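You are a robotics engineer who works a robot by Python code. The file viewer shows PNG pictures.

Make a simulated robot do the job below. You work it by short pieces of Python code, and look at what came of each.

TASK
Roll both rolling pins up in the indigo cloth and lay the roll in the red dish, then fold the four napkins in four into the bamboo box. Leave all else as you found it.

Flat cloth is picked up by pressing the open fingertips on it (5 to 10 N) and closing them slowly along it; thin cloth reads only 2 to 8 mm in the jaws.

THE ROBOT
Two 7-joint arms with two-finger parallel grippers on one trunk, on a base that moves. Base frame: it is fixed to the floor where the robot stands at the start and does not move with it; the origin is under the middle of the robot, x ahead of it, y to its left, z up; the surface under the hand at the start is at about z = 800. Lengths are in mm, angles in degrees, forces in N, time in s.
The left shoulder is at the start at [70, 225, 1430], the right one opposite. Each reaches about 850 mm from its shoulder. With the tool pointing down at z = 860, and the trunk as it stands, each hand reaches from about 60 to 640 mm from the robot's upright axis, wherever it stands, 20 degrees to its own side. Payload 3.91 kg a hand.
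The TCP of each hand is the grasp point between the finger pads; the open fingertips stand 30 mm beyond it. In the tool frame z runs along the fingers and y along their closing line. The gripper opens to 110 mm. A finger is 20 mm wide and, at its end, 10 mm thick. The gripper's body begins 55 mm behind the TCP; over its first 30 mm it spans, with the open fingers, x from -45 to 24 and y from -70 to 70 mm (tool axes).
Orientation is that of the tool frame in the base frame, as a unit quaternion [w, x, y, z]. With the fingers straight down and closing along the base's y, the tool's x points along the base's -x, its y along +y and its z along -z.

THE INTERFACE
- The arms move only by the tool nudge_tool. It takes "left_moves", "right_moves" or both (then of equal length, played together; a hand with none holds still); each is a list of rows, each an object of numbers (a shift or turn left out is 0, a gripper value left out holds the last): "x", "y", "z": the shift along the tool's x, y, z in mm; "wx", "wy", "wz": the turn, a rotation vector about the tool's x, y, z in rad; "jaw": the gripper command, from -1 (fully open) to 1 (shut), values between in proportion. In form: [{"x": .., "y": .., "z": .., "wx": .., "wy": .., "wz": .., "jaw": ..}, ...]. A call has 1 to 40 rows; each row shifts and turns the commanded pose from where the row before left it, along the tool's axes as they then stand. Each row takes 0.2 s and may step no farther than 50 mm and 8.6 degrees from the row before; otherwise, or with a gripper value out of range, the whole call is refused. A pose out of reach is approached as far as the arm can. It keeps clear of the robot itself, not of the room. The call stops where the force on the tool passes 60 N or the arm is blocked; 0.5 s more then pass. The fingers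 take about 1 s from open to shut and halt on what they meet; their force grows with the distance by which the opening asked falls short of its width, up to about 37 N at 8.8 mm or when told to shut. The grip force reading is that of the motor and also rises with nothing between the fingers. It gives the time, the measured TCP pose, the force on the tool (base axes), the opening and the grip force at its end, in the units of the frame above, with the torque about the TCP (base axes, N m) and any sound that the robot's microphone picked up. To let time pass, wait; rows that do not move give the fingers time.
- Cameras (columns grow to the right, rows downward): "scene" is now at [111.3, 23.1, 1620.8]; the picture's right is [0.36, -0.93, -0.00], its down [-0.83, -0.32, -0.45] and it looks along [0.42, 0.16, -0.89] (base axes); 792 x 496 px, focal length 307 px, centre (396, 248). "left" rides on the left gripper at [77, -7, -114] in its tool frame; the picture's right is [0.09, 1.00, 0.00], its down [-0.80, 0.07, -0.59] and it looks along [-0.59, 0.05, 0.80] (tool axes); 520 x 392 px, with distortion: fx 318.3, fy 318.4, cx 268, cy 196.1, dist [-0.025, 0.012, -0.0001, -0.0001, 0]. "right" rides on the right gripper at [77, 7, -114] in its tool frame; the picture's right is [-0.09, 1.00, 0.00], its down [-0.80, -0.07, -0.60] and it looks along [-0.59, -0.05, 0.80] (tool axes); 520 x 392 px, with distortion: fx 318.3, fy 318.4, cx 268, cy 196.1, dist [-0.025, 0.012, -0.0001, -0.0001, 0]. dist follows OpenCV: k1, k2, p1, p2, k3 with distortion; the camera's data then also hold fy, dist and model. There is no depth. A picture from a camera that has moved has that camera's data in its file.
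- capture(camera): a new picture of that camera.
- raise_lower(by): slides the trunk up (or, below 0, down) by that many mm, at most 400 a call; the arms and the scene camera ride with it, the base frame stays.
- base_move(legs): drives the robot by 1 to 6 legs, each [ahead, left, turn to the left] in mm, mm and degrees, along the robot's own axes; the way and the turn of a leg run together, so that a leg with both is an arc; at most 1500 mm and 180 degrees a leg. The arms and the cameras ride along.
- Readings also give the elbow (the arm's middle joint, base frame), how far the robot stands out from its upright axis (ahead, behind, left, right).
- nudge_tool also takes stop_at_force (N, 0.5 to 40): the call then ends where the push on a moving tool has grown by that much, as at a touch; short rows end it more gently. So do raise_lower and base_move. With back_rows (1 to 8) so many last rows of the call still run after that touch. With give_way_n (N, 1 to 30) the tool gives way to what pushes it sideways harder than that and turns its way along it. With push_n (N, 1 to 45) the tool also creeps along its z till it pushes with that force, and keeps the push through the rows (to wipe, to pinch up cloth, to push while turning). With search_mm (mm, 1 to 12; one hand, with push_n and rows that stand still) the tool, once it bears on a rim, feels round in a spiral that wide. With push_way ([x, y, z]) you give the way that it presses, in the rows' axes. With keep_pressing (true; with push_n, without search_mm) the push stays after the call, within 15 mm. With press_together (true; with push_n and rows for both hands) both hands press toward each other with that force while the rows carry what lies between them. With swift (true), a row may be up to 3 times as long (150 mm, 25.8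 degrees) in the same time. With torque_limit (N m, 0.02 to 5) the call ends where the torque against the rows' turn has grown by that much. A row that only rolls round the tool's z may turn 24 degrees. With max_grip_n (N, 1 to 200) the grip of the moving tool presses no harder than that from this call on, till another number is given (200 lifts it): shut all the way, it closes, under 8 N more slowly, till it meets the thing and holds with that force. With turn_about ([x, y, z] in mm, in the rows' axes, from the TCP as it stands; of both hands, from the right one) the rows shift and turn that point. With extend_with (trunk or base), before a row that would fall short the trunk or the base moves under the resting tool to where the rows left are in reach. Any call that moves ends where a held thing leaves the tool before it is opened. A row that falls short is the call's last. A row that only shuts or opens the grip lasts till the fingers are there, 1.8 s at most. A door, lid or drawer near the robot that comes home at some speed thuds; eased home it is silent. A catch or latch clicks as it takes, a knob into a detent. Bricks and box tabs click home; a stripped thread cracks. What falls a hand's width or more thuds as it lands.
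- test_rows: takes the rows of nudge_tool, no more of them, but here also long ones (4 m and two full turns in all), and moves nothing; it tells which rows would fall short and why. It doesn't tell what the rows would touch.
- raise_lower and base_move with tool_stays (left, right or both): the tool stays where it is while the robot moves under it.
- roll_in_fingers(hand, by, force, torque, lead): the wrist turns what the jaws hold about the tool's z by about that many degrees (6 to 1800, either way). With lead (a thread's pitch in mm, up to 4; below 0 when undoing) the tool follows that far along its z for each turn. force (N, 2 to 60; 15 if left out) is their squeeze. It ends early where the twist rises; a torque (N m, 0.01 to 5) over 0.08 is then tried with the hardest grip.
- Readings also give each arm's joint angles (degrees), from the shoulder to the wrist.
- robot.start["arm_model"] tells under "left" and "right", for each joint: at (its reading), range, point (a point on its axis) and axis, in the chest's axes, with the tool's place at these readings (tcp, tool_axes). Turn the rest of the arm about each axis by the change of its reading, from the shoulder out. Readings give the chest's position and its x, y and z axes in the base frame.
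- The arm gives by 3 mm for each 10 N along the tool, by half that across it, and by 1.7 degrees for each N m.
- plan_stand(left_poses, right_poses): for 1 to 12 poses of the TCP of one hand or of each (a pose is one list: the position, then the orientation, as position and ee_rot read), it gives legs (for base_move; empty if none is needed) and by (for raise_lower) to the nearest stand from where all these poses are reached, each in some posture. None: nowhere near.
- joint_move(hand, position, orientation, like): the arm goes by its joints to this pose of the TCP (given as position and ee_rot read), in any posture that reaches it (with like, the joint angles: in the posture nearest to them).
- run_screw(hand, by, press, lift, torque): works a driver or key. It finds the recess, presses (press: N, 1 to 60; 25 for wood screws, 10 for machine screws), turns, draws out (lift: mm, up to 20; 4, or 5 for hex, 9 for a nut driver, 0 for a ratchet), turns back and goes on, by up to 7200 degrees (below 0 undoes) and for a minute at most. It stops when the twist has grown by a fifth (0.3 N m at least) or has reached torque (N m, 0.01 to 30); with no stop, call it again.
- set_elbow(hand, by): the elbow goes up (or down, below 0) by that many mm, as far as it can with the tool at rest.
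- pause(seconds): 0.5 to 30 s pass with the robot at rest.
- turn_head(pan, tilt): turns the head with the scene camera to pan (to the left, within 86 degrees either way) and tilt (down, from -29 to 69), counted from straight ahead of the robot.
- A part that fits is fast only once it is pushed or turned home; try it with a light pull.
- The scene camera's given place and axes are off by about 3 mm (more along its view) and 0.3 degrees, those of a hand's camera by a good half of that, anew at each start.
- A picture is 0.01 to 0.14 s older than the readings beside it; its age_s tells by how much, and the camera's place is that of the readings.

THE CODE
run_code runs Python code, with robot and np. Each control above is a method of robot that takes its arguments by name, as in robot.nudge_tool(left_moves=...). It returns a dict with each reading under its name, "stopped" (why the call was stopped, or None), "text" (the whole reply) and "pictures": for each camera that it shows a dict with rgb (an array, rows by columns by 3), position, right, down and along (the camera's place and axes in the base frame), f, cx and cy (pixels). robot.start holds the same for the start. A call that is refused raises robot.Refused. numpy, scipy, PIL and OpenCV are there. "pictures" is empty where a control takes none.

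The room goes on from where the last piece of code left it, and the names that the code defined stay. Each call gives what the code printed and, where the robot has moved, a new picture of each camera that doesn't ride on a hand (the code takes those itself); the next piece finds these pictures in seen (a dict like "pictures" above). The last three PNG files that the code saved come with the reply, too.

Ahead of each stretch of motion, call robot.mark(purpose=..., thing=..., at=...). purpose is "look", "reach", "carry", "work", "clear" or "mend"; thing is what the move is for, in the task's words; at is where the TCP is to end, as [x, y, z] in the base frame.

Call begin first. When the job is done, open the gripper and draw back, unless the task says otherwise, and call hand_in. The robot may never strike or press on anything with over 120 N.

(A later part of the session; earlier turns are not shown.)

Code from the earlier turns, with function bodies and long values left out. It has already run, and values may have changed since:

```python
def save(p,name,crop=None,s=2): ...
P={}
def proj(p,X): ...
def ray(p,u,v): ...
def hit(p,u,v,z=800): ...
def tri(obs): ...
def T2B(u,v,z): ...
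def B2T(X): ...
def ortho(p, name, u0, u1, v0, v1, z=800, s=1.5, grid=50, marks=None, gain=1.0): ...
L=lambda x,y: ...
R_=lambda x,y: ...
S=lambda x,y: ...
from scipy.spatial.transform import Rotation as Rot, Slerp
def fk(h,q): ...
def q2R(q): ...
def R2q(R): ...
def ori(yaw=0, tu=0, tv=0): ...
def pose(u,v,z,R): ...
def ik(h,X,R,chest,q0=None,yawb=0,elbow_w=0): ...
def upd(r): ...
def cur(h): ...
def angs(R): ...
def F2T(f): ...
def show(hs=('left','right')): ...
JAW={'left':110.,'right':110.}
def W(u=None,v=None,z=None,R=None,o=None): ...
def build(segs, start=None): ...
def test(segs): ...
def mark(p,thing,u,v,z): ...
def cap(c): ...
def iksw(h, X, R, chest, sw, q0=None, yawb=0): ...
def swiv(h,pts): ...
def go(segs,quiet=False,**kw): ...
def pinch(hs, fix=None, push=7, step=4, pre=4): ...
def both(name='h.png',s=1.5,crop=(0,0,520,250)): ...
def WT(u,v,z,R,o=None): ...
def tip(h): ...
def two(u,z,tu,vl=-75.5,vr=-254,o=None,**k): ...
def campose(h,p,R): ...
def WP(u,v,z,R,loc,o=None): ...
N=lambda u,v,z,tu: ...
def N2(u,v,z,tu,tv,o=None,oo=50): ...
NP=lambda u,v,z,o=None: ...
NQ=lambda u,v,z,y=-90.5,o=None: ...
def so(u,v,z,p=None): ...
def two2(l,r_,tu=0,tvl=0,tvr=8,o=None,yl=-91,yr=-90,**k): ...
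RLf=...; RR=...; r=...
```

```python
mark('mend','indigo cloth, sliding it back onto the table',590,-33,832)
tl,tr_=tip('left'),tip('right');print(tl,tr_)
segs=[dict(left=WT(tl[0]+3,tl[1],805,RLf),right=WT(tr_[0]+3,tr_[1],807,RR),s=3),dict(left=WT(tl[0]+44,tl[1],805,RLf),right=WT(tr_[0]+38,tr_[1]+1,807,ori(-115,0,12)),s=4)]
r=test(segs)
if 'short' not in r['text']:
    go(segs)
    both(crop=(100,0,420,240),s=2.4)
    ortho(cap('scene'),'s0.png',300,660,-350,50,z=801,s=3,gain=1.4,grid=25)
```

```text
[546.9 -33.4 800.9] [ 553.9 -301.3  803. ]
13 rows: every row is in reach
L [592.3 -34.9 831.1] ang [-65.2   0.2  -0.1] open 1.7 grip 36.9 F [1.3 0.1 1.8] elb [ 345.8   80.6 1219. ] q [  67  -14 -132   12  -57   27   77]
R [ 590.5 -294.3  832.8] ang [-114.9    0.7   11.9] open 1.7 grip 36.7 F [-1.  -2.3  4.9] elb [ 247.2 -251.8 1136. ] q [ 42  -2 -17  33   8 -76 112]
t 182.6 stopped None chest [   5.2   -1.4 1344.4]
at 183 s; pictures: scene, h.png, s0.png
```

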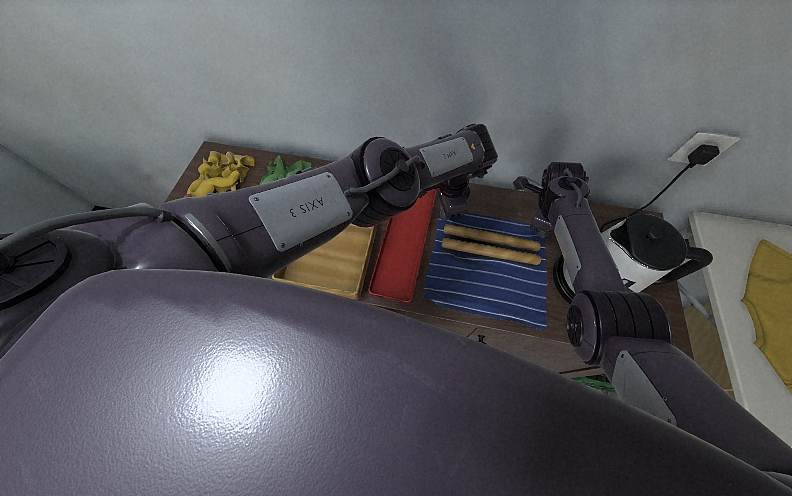

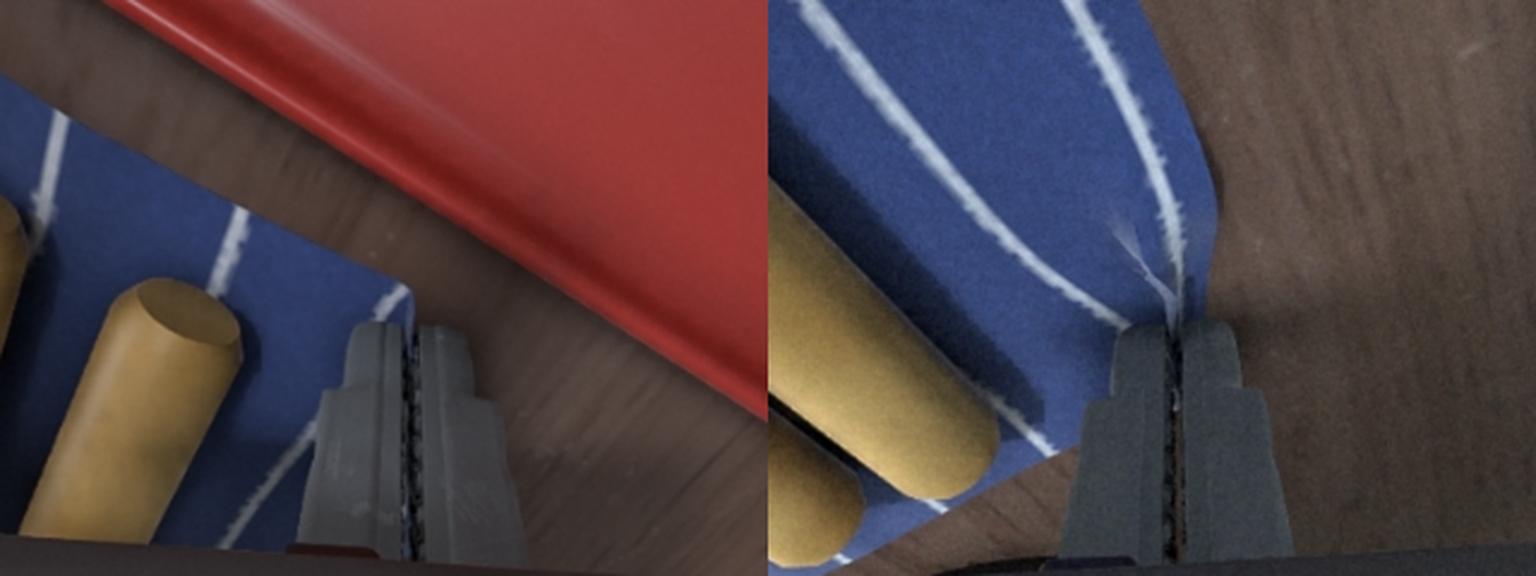

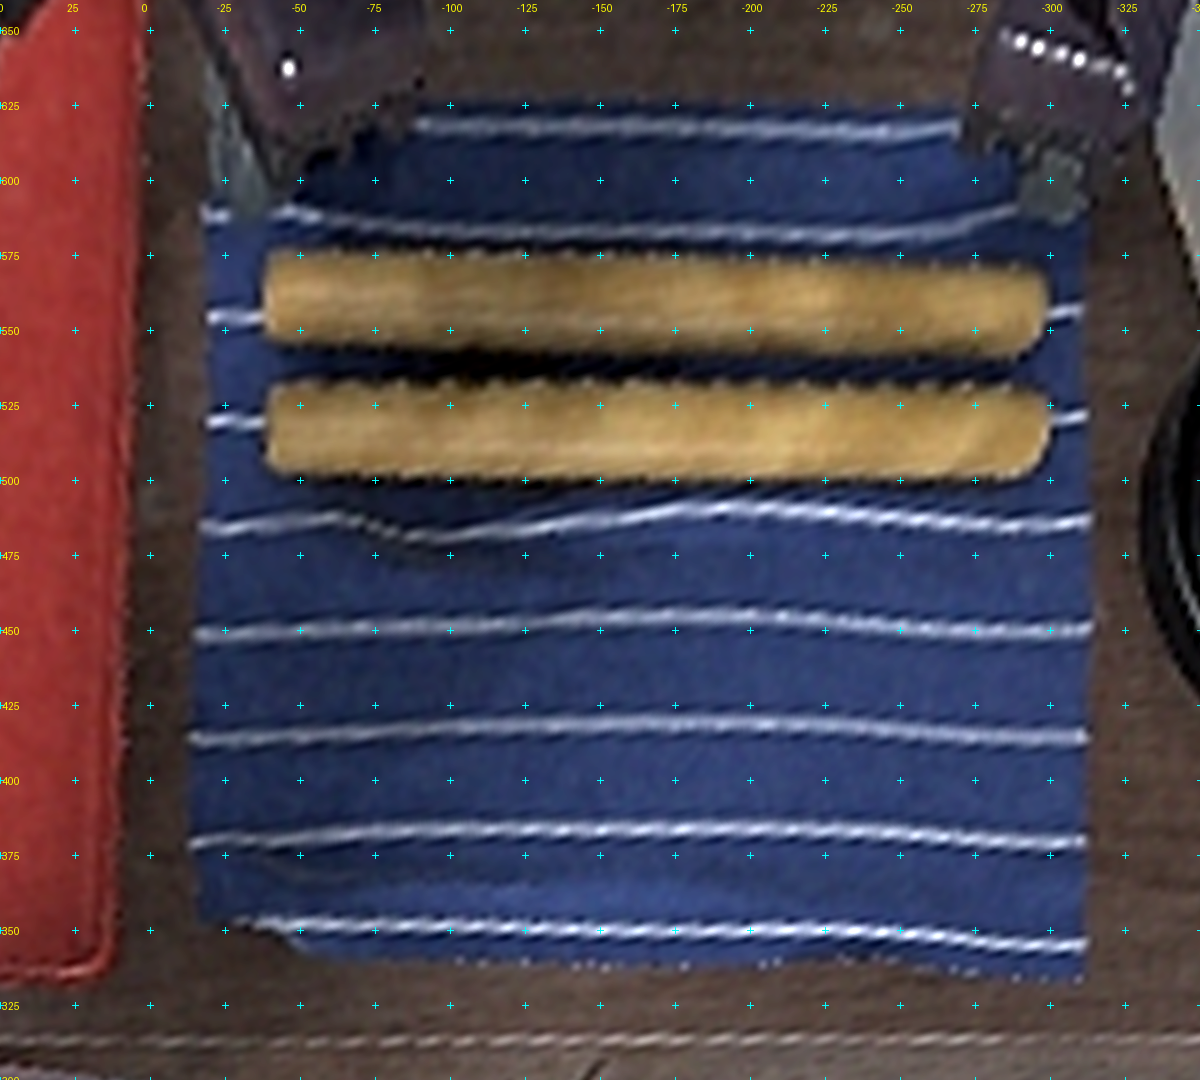

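```python
tl,tr_=tip('left'),tip('right')
go([dict(left=WT(tl[0]+14,tl[1]+6.5,tl[2],RLf,33),right=WT(tr_[0]+14,tr_[1]-6.5,tr_[2],ori(-115,0.7,11.9),33),n=6,ramp=True),dict(left=W(),right=W(),n=2)],quiet=True)
mark('reach','indigo cloth, far corners',605,-32,831)
def lean_about(yaw,a):
    # wrist leans toward the camera side (tool +x) by a degrees, about the closing line
    return ori(yaw)*Rot.from_rotvec([0,np.radians(-a),0])
print(angs(lean_about(-45,15)))
go([dict(left=W(590,-30,890,ori(-90)),right=WT(595,-298,865,ori(-90,-5,12)),s=25)],quiet=True)
upd(robot.raise_lower(by=-45))
segs=[dict(left=WT(605,-32,825,ori(-135)),right=WT(606,-300,825,lean_about(-45,15)),s=25)]
r=test(segs+[dict(left=W(z=830),right=W(z=830))])
show()
```

```text
[-45.  -10.7  10.7]
7 rows: every row is in reach
L [588.8 -29.4 846.1] ang [-89.9  -0.2  -0.1] open 33.3 grip 0.0 F [ 1.9  0.4 -0.9] elb [ 395.2  146.4 1248. ] q [  82    0 -126   46  -58   17   63]
R [ 588.7 -291.8  846.9] ang [-89.9  -5.5  12.3] open 33.0 grip 0.0 F [-0.5 -1.4  0. ] elb [ 206.8 -269.4 1058. ] q [ 33   3 -19  58   7 -85  88]
t 187.1 stopped None chest [   6.1   -1.4 1299.6]
at 187 s; pictures: scene
```

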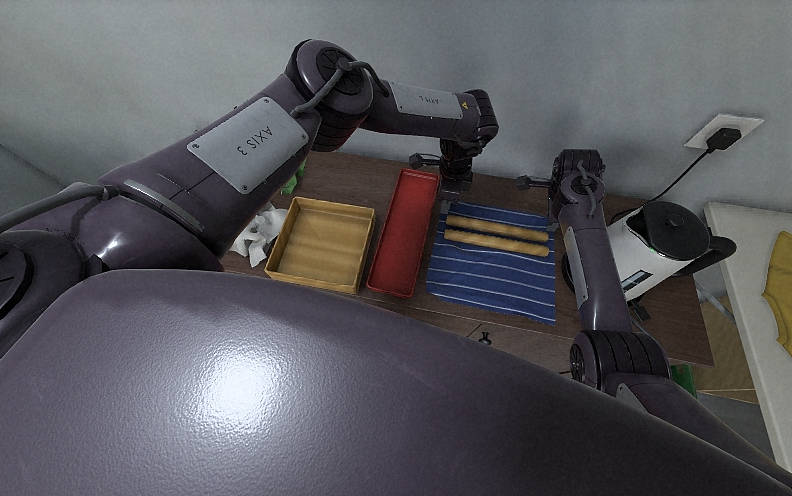

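```python
go(segs)
ortho(cap('right'),'r.png',540,660,-340,-240,z=801,s=6,grid=10)
ortho(cap('left'),'l.png',540,660,-90,10,z=801,s=6,grid=10)
both(crop=(100,0,420,240),s=2.4)
```

```text
L [604.3 -31.6 854.3] ang [-134.9    0.1   -0.3] open 33.3 grip 0.1 F [ 0.3 -0.5  0.6] elb [ 390.6  131.  1247. ] q [  82   -3 -128   39  -59   22   16]
R [ 600.8 -294.4  853.1] ang [-45.  -10.9  10.6] open 33.0 grip 0.1 F [-0.3 -0.6 -1. ] elb [ 203. -286. 1057.] q [ 33   6 -17  61 -15 -80  63]
t 189.4 stopped None chest [   6.5   -1.8 1298.8]
at 189 s; pictures: scene, r.png, l.png, h.png
```

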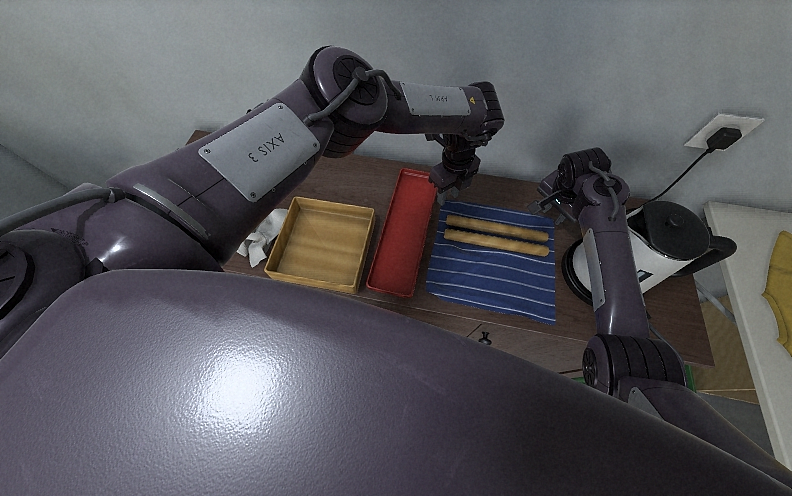

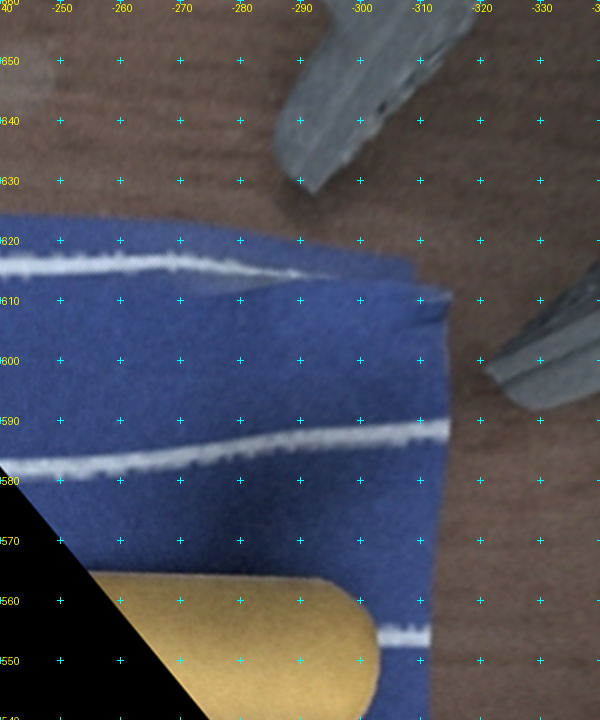

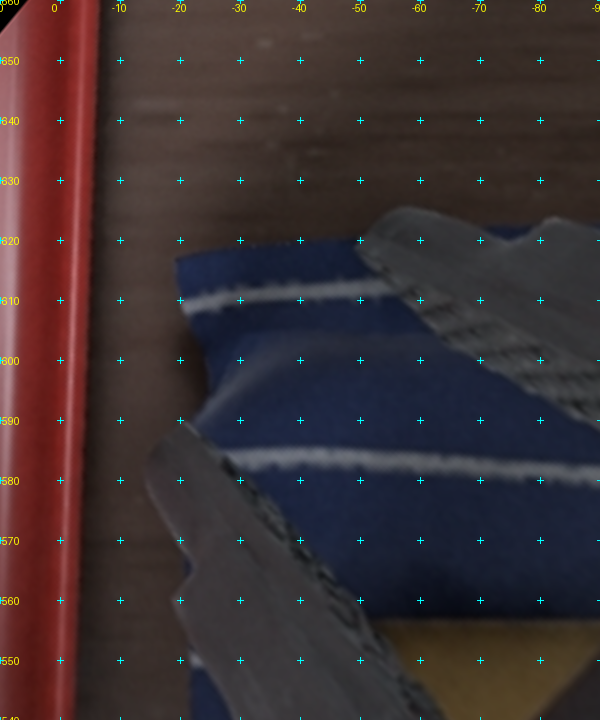

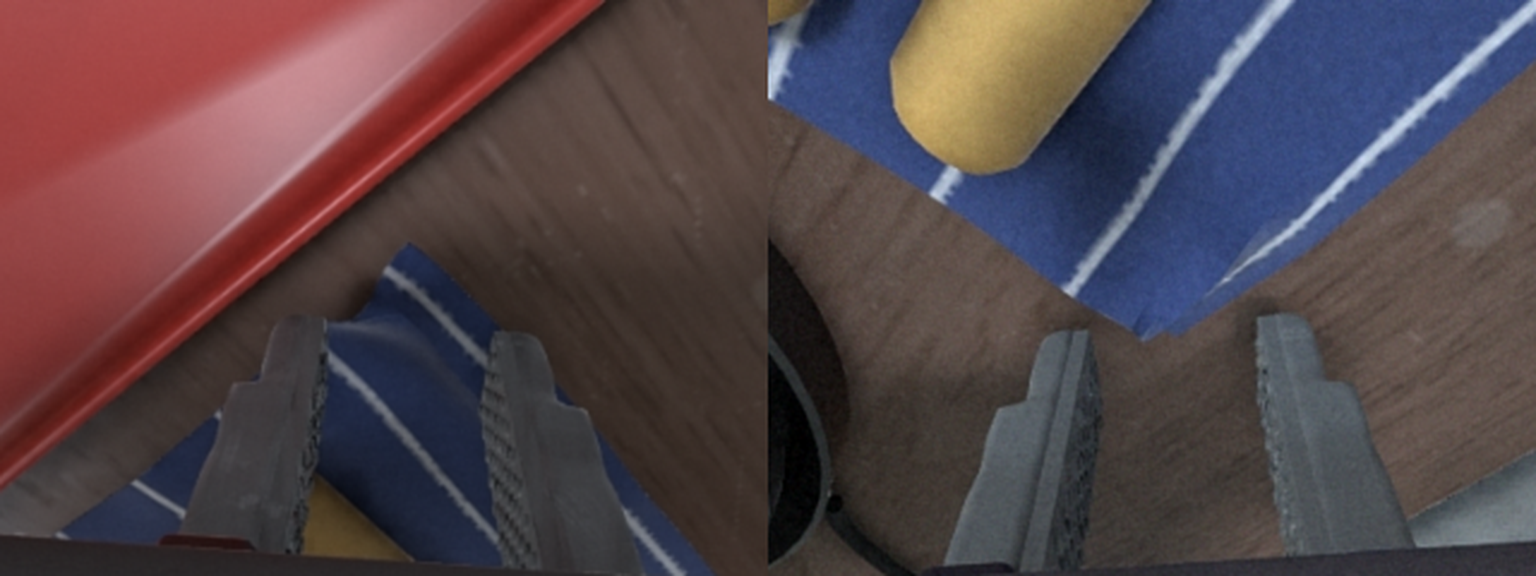

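```python
RR=lean_about(-45,15)
go([dict(left=WT(601,-35.5,803,ori(-135)),right=WT(603.5,-297.5,805.5,RR),s=8)],quiet=True)
pinch(['left','right'],pre=4,step=4)
both(crop=(100,0,420,240),s=2.4);print(tip('left'),tip('right'))
```

```text
[]
L [601.6 -37.9 830.9] ang [-135.1    0.     0.6] open 6.3 grip 12.9 F [-0.9 -3.7  7.5] elb [ 382.1  116.2 1226. ] q [  78   -6 -129   33  -56   24   15]
R [ 600.7 -291.6  832.7] ang [-45.  -10.9  10.7] open 2.0 grip 36.9 F [0.6 4.3 5.6] elb [ 206.3 -284.5 1059. ] q [ 33   5 -18  56 -13 -77  63]
t 198.4 stopped None chest [   4.4   -1.1 1298.8]
[601.6 -38.2 800.9] [ 606.3 -297.1  803.7]
at 198 s; pictures: scene, h.png
```

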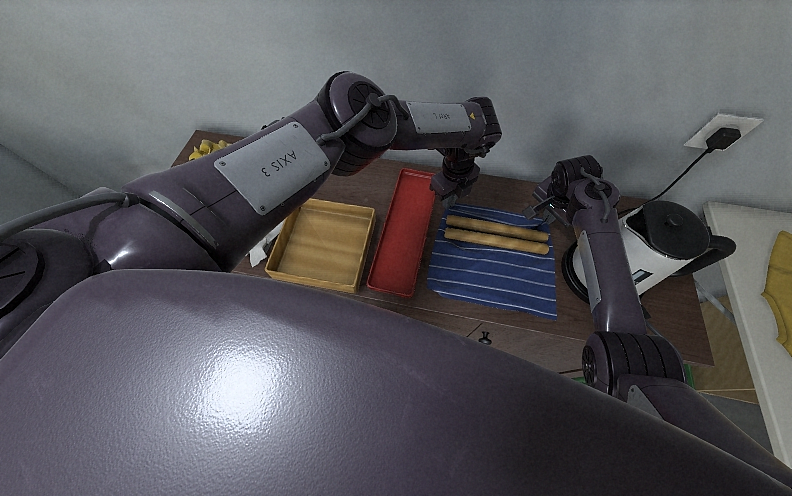

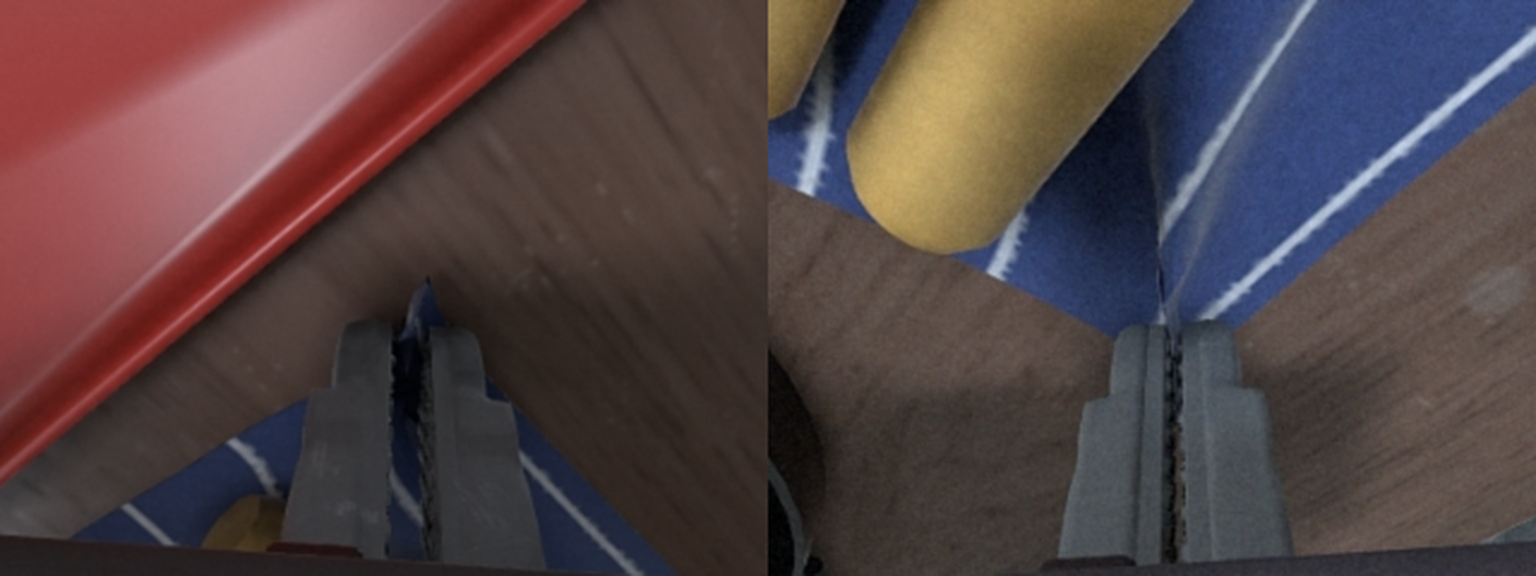

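```python
ortho(cap('scene'),'s0.png',440,660,-350,20,z=801,s=3.6,gain=1.5,grid=25)
save(P['right'],'r0.png',(60,0,520,240),2.8)
```

```text
at 198 s; pictures: s0.png, r0.png
```

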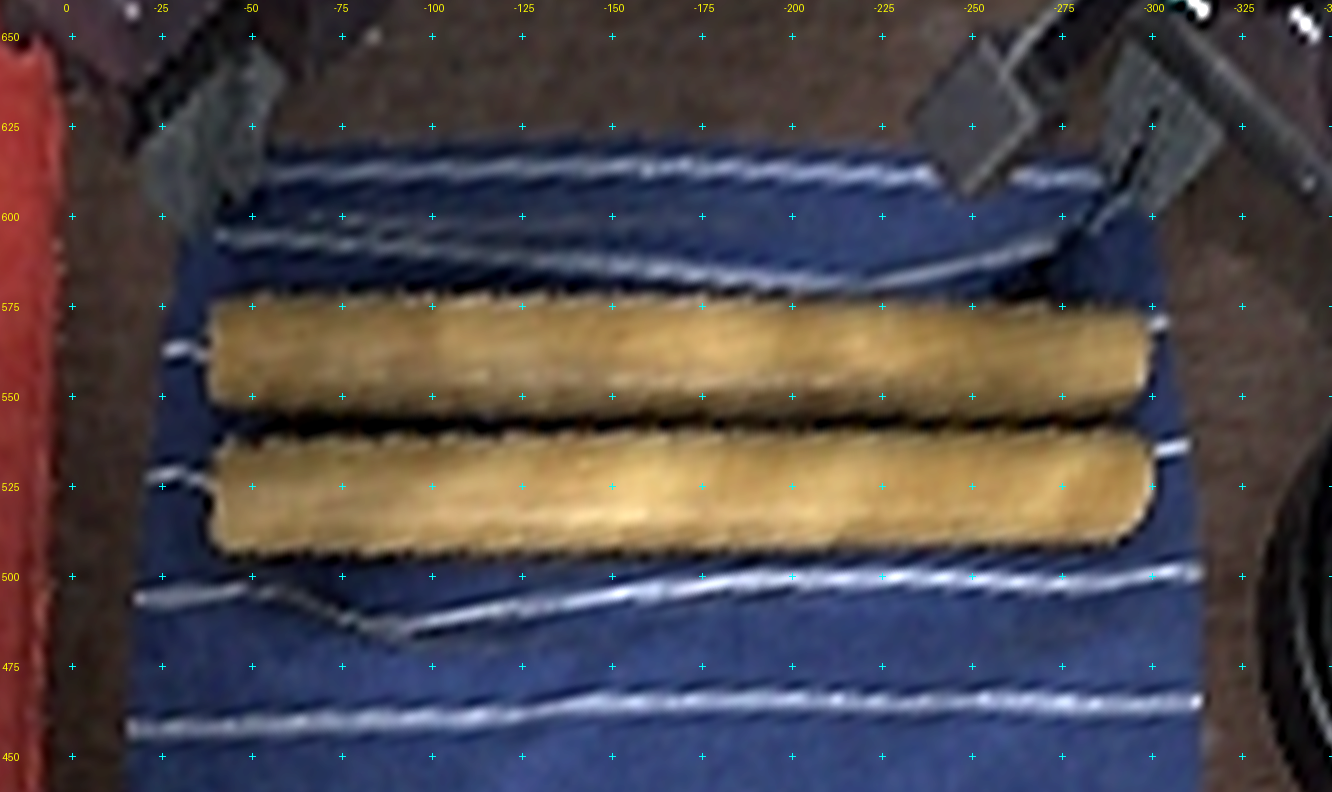

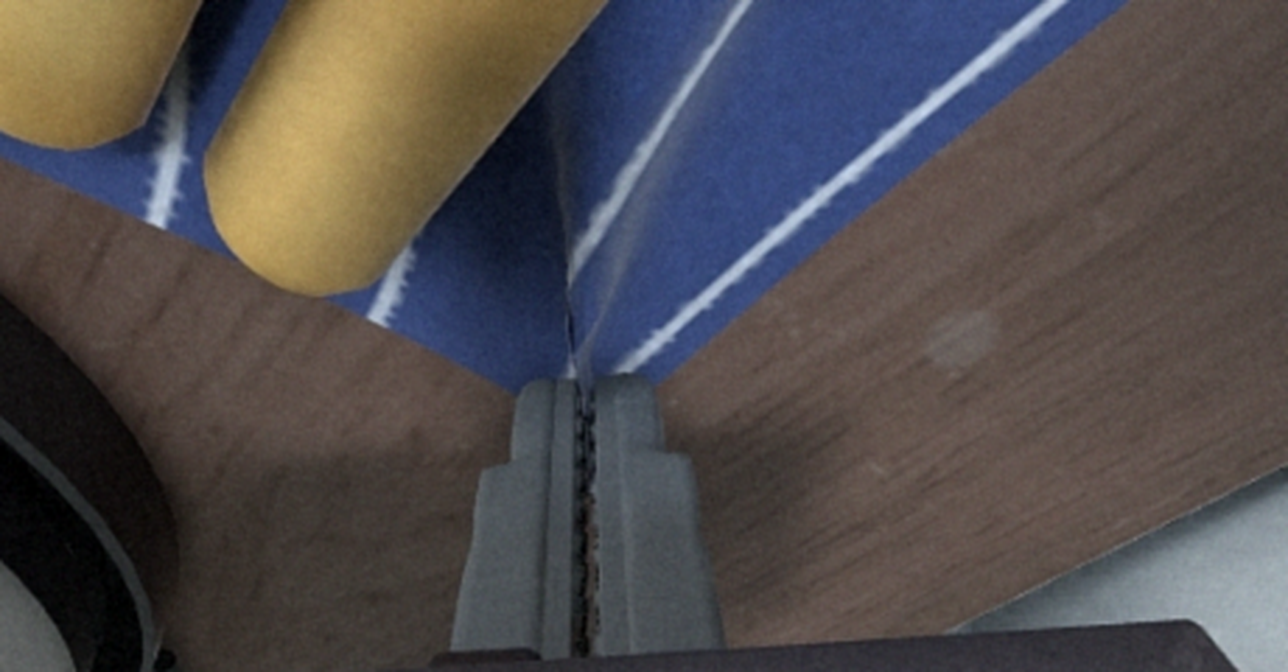

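```python
mark('work','indigo cloth, first flap over the pins',512,-42,865)
def f2(u,z,yl,yr,tur,tvr,vl=-42,vr=-293,**k): return dict(left=WT(u,vl,z,ori(yl)),right=WT(u+2,vr,z+1,ori(yr,tur,tvr)),**k)
segs=[f2(599,820,-138,-42,-10,12,-41,-294,s=7),f2(588,837,-145,-34,-10,16,s=6),f2(565,849,-155,-24,-10,21,s=6),f2(540,849,-165,-14,-10,25,s=5),f2(514,842,-170,-10,-10,25,s=4)]
r=test(segs)
if 'short' not in r['text']:
    go(segs); print(tip('left'),tip('right'))
    both(crop=(60,0,460,240),s=2)
    ortho(cap('scene'),'s0.png',420,660,-350,20,z=825,s=3.6,gain=1.5,grid=25)
```

```text
25 rows: every row is in reach
L [512.2 -40.1 869.4] ang [-169.9   -0.2   -0. ] open 1.7 grip 36.8 F [ 1.6 -4.7  0.1] elb [ 405.4  183.3 1287. ] q [  90    7 -124   74  -57    8   -2]
R [ 509.4 -280.4  865. ] ang [ -9.9 -10.3  25.2] open 2.0 grip 37.1 F [ 0.3  3.4 -1.5] elb [ 144. -330. 1039.] q [ 22  17 -32  84 -25 -93  52]
t 203.9 stopped None chest [   5.6   -1.3 1299.9]
[512.3 -40.1 839.4] [ 514.3 -293.   838.2]
at 204 s; pictures: scene, h.png, s0.png
```

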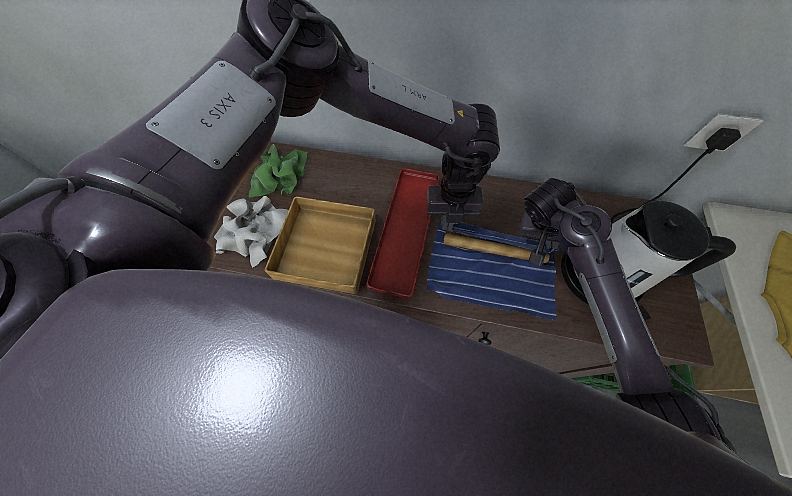

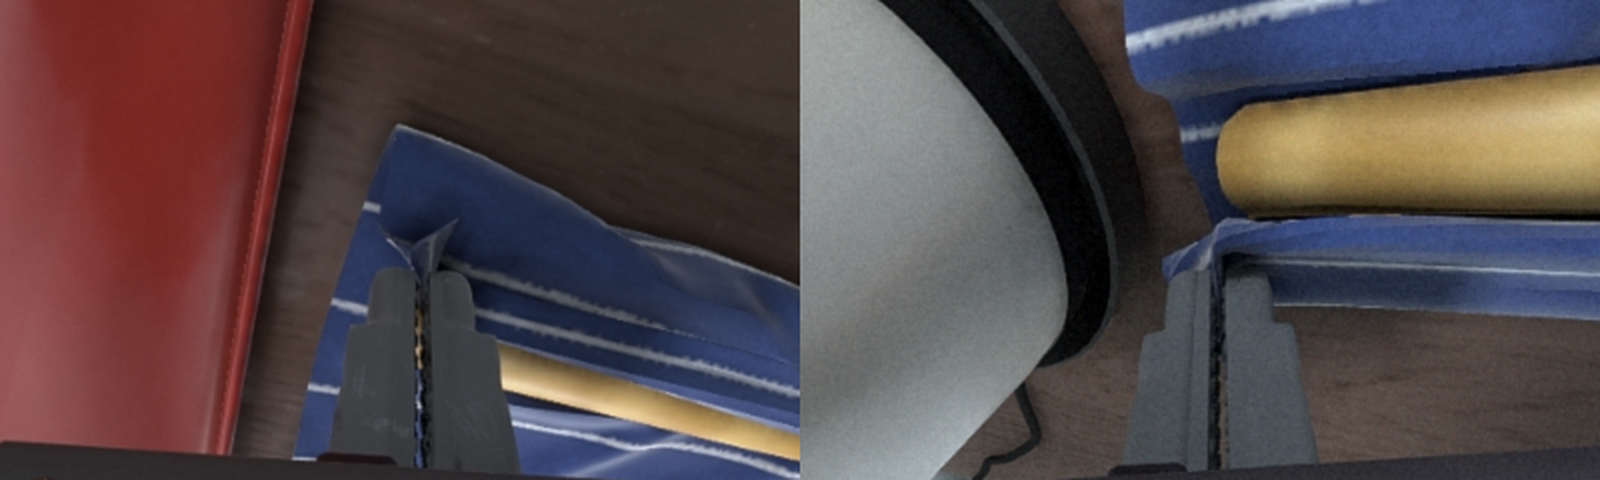

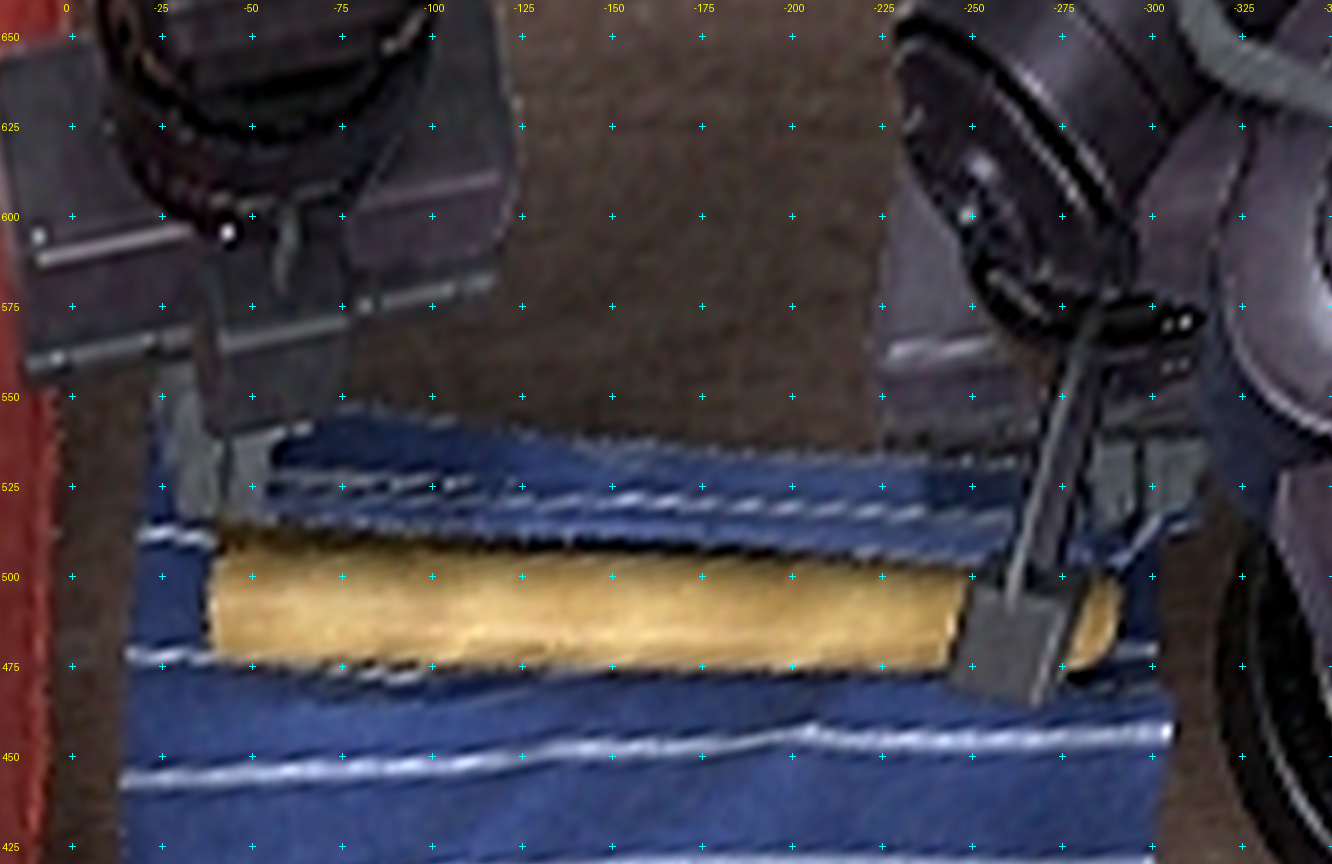

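```python
segs=[dict(left=WT(507,-45,856,ori(-160)),s=5),dict(left=WT(487,-46,850,ori(-140)),s=4)]
r=test(segs)
if 'short' not in r['text']:
    go(segs); print(tip('left'),tip('right'))
    both(crop=(60,0,460,240),s=2)
    ortho(cap('scene'),'s0.png',440,580,-350,20,z=825,s=3.6,gain=1.5,grid=25)
```

```text
10 rows: every row is in reach
L [487.4 -46.1 880.1] ang [-140.     0.1   -0.2] open 1.7 grip 37.4 F [ 1.9 -0.1 -0.1] elb [ 405.5  196.4 1278. ] q [  87   10 -117   78  -62    3   29]
t 206.5 stopped None chest [   5.5   -1.5 1301.4]
[487.4 -46.  850.1] [ 514.8 -294.7  838.6]
at 206 s; pictures: scene, h.png, s0.png
```

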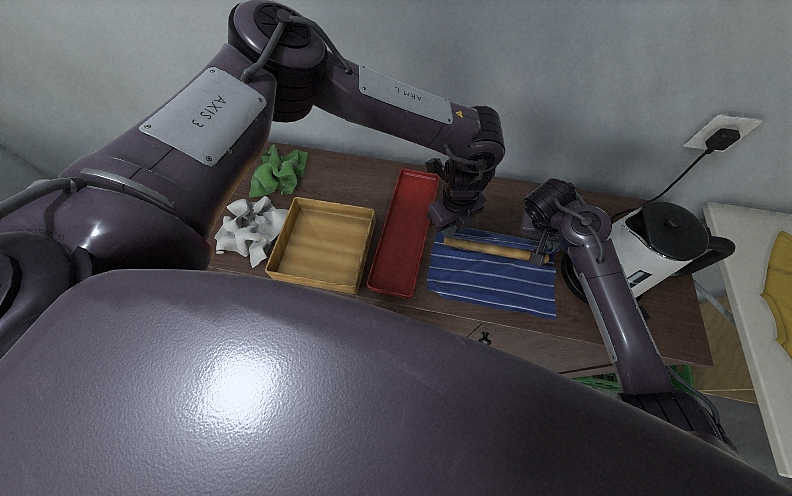

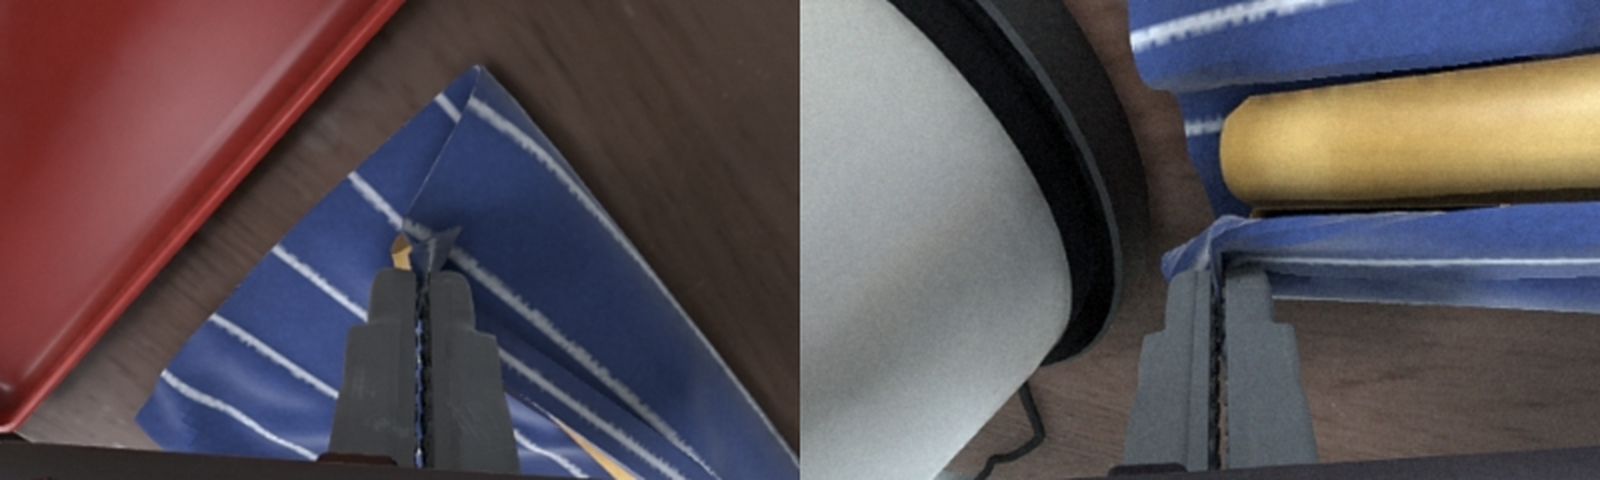

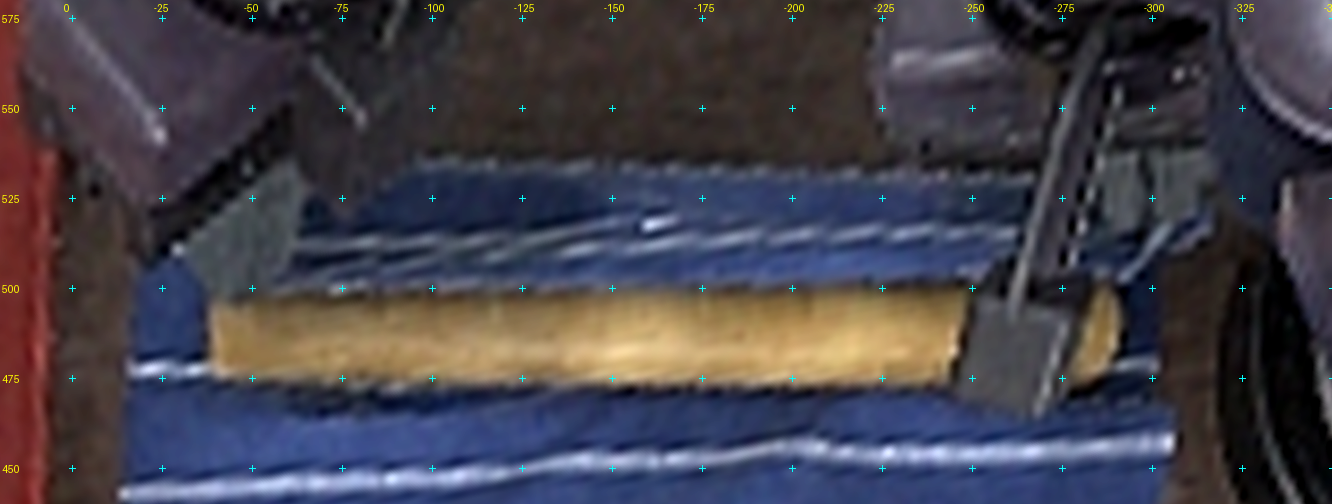

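```python
go([dict(right=W(o=24),n=3)],quiet=True)
mark('mend','indigo cloth, edge of the first flap',510,-205,862)
segs=[dict(right=WT(514,-285,865,ori(-18,-8,22),50),s=12),dict(right=WT(512,-215,866,ori(-85,0,0)),left=WT(487,-44,852,ori(-120,0,12)),s=20)]
r=test(segs)
if 'short' not in r['text']:
    go(segs); print(tip('left'),tip('right'))
    both(crop=(60,0,460,240),s=2)
    ortho(cap('scene'),'s0.png',440,580,-350,20,z=825,s=3.6,gain=1.5,grid=25)
```

```text
12 rows: every row is in reach
L [488.2 -39.2 881.6] ang [-120.     0.2   11.8] open 1.7 grip 36.9 F [ 1.6 -1.   0.2] elb [ 399.2  262.3 1259. ] q [  83   23 -110   86  -55   -2   42]
R [ 512.1 -215.5  895.6] ang [-84.9  -0.2   0. ] open 49.8 grip 0.0 F [ 0.1  0.4 -0.7] elb [ 153.  -233.1 1026. ] q [  20   -3  -13   83    7 -103   82]
t 211.1 stopped None chest [   5.8   -0.7 1301.3]
[488.1 -45.3 852.2] [ 512.2 -215.5  865.6]
at 211 s; pictures: scene, h.png, s0.png
```

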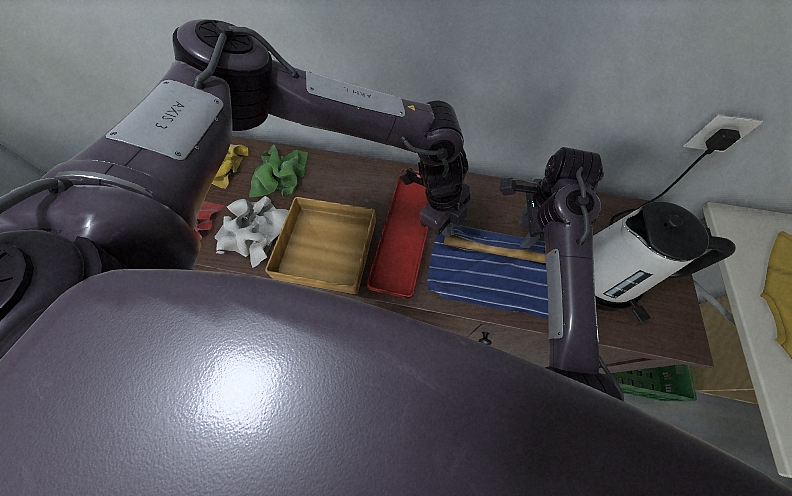

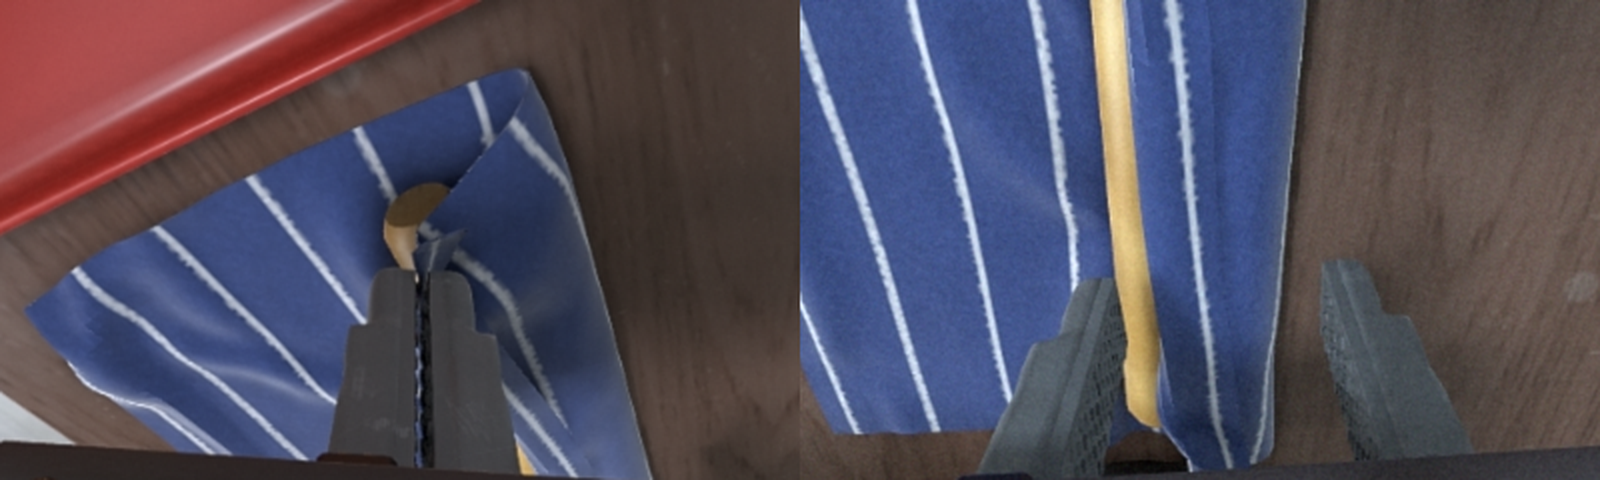

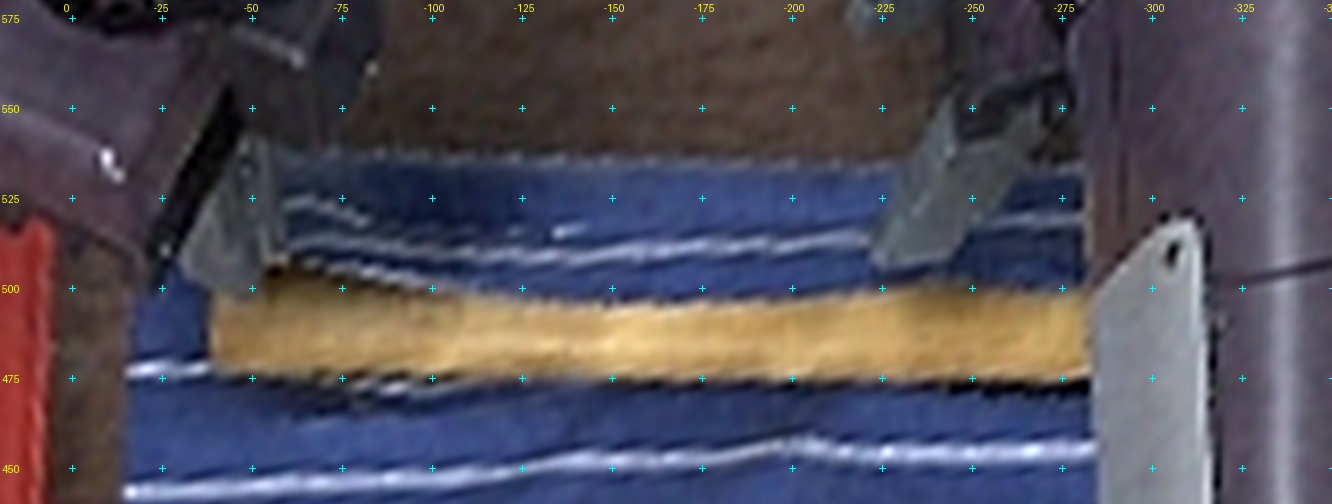

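```python
segs=[dict(left=WT(505,-40,872,ori(-135,-25,14)),s=5,r=6),dict(left=WT(503,-38,878,ori(-150,-45,16)),s=5,r=6)]
r=test(segs)
if 'short' not in r['text']:
    go(segs); print(tip('left'),tip('right'))
    both(crop=(60,0,460,240),s=2)
    ortho(cap('scene'),'s0.png',440,580,-350,20,z=825,s=3.6,gain=1.5,grid=25)
```

```text
11 rows: every row is in reach
L [482.2 -30.2 898. ] ang [-150.   -46.3   20.5] open 1.7 grip 37.0 F [ 2.3 -1.9  0.5] elb [ 403.2  255.6 1285. ] q [  90   21 -134  110  -23  -59   18]
t 213.9 stopped None chest [   5.4   -0.6 1300.8]
[503.3 -37.7 877.9] [ 512.1 -215.5  865.5]
at 214 s; pictures: scene, h.png, s0.png
```

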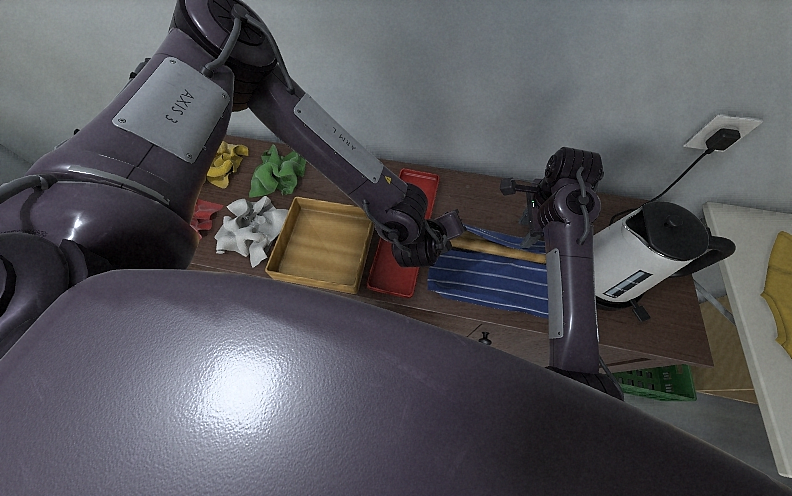

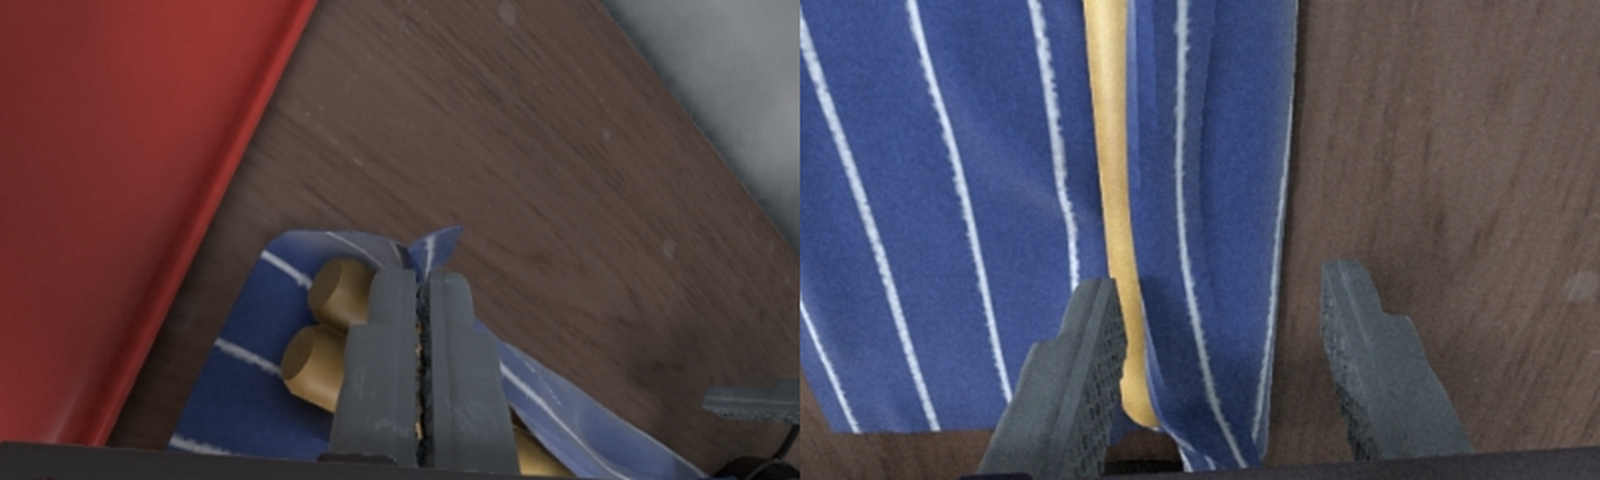

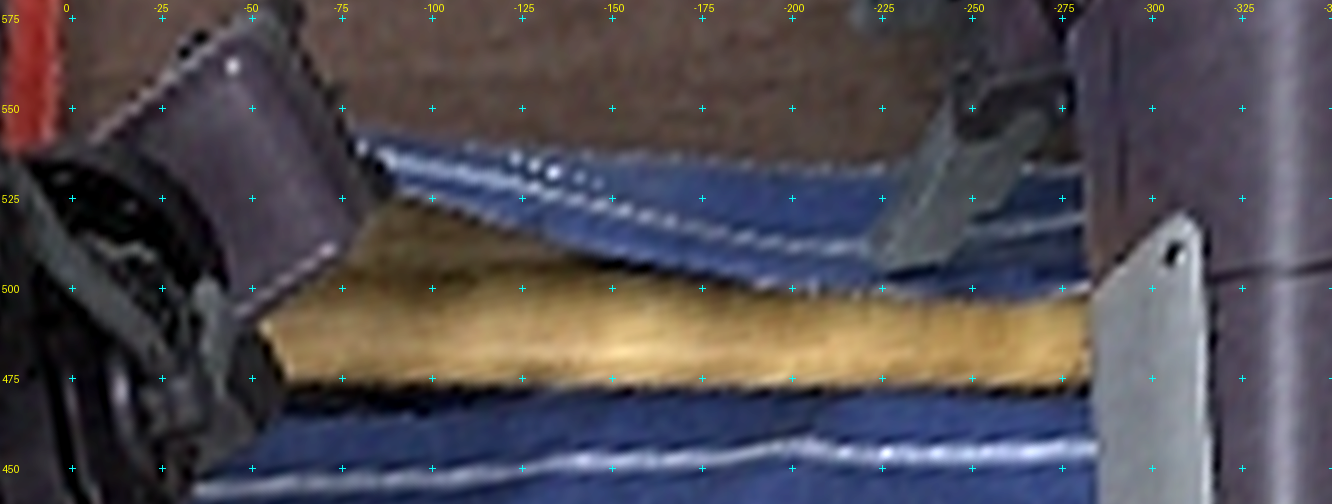

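```python
FQ=lambda u,v,z,y=-90,o=None,oo=50: WP(u,v,z,ori(y),[0,oo/2,30],o)
segs=[dict(left=WT(512,-40,882,ori(-100,-20,30)),right=FQ(545,-190,862),s=8,r=7),dict(right=FQ(541,-152,845),s=15)]
r=test(segs)
if 'short' not in r['text']:
    go(segs); print(tip('left'),tip('right'))
    both(crop=(60,0,460,240),s=2)
    ortho(cap('scene'),'s0.png',440,580,-350,20,z=825,s=3.6,gain=1.5,grid=25)
```

```text
13 rows: every row is in reach
L [501.9 -24.2 905.9] ang [-100.   -21.9   31.3] open 1.7 grip 37.1 F [ 1.5 -1.7 -0.5] elb [ 358.2  363.4 1243. ] q [  78   43 -110  105  -26  -21   47]
R [ 516.7 -151.5  875. ] ang [-90.    0.    0.2] open 49.8 grip 0.2 F [ 0.6 -1.2 -0.4] elb [ 161.  -215.2 1029. ] q [ 21  -6 -21  78  12 -99  90]
t 217.3 stopped None chest [   5.5    0.2 1299.7]
[511.6 -39.  881.7] [ 516.7 -151.6  845. ]
at 217 s; pictures: scene, h.png, s0.png
```

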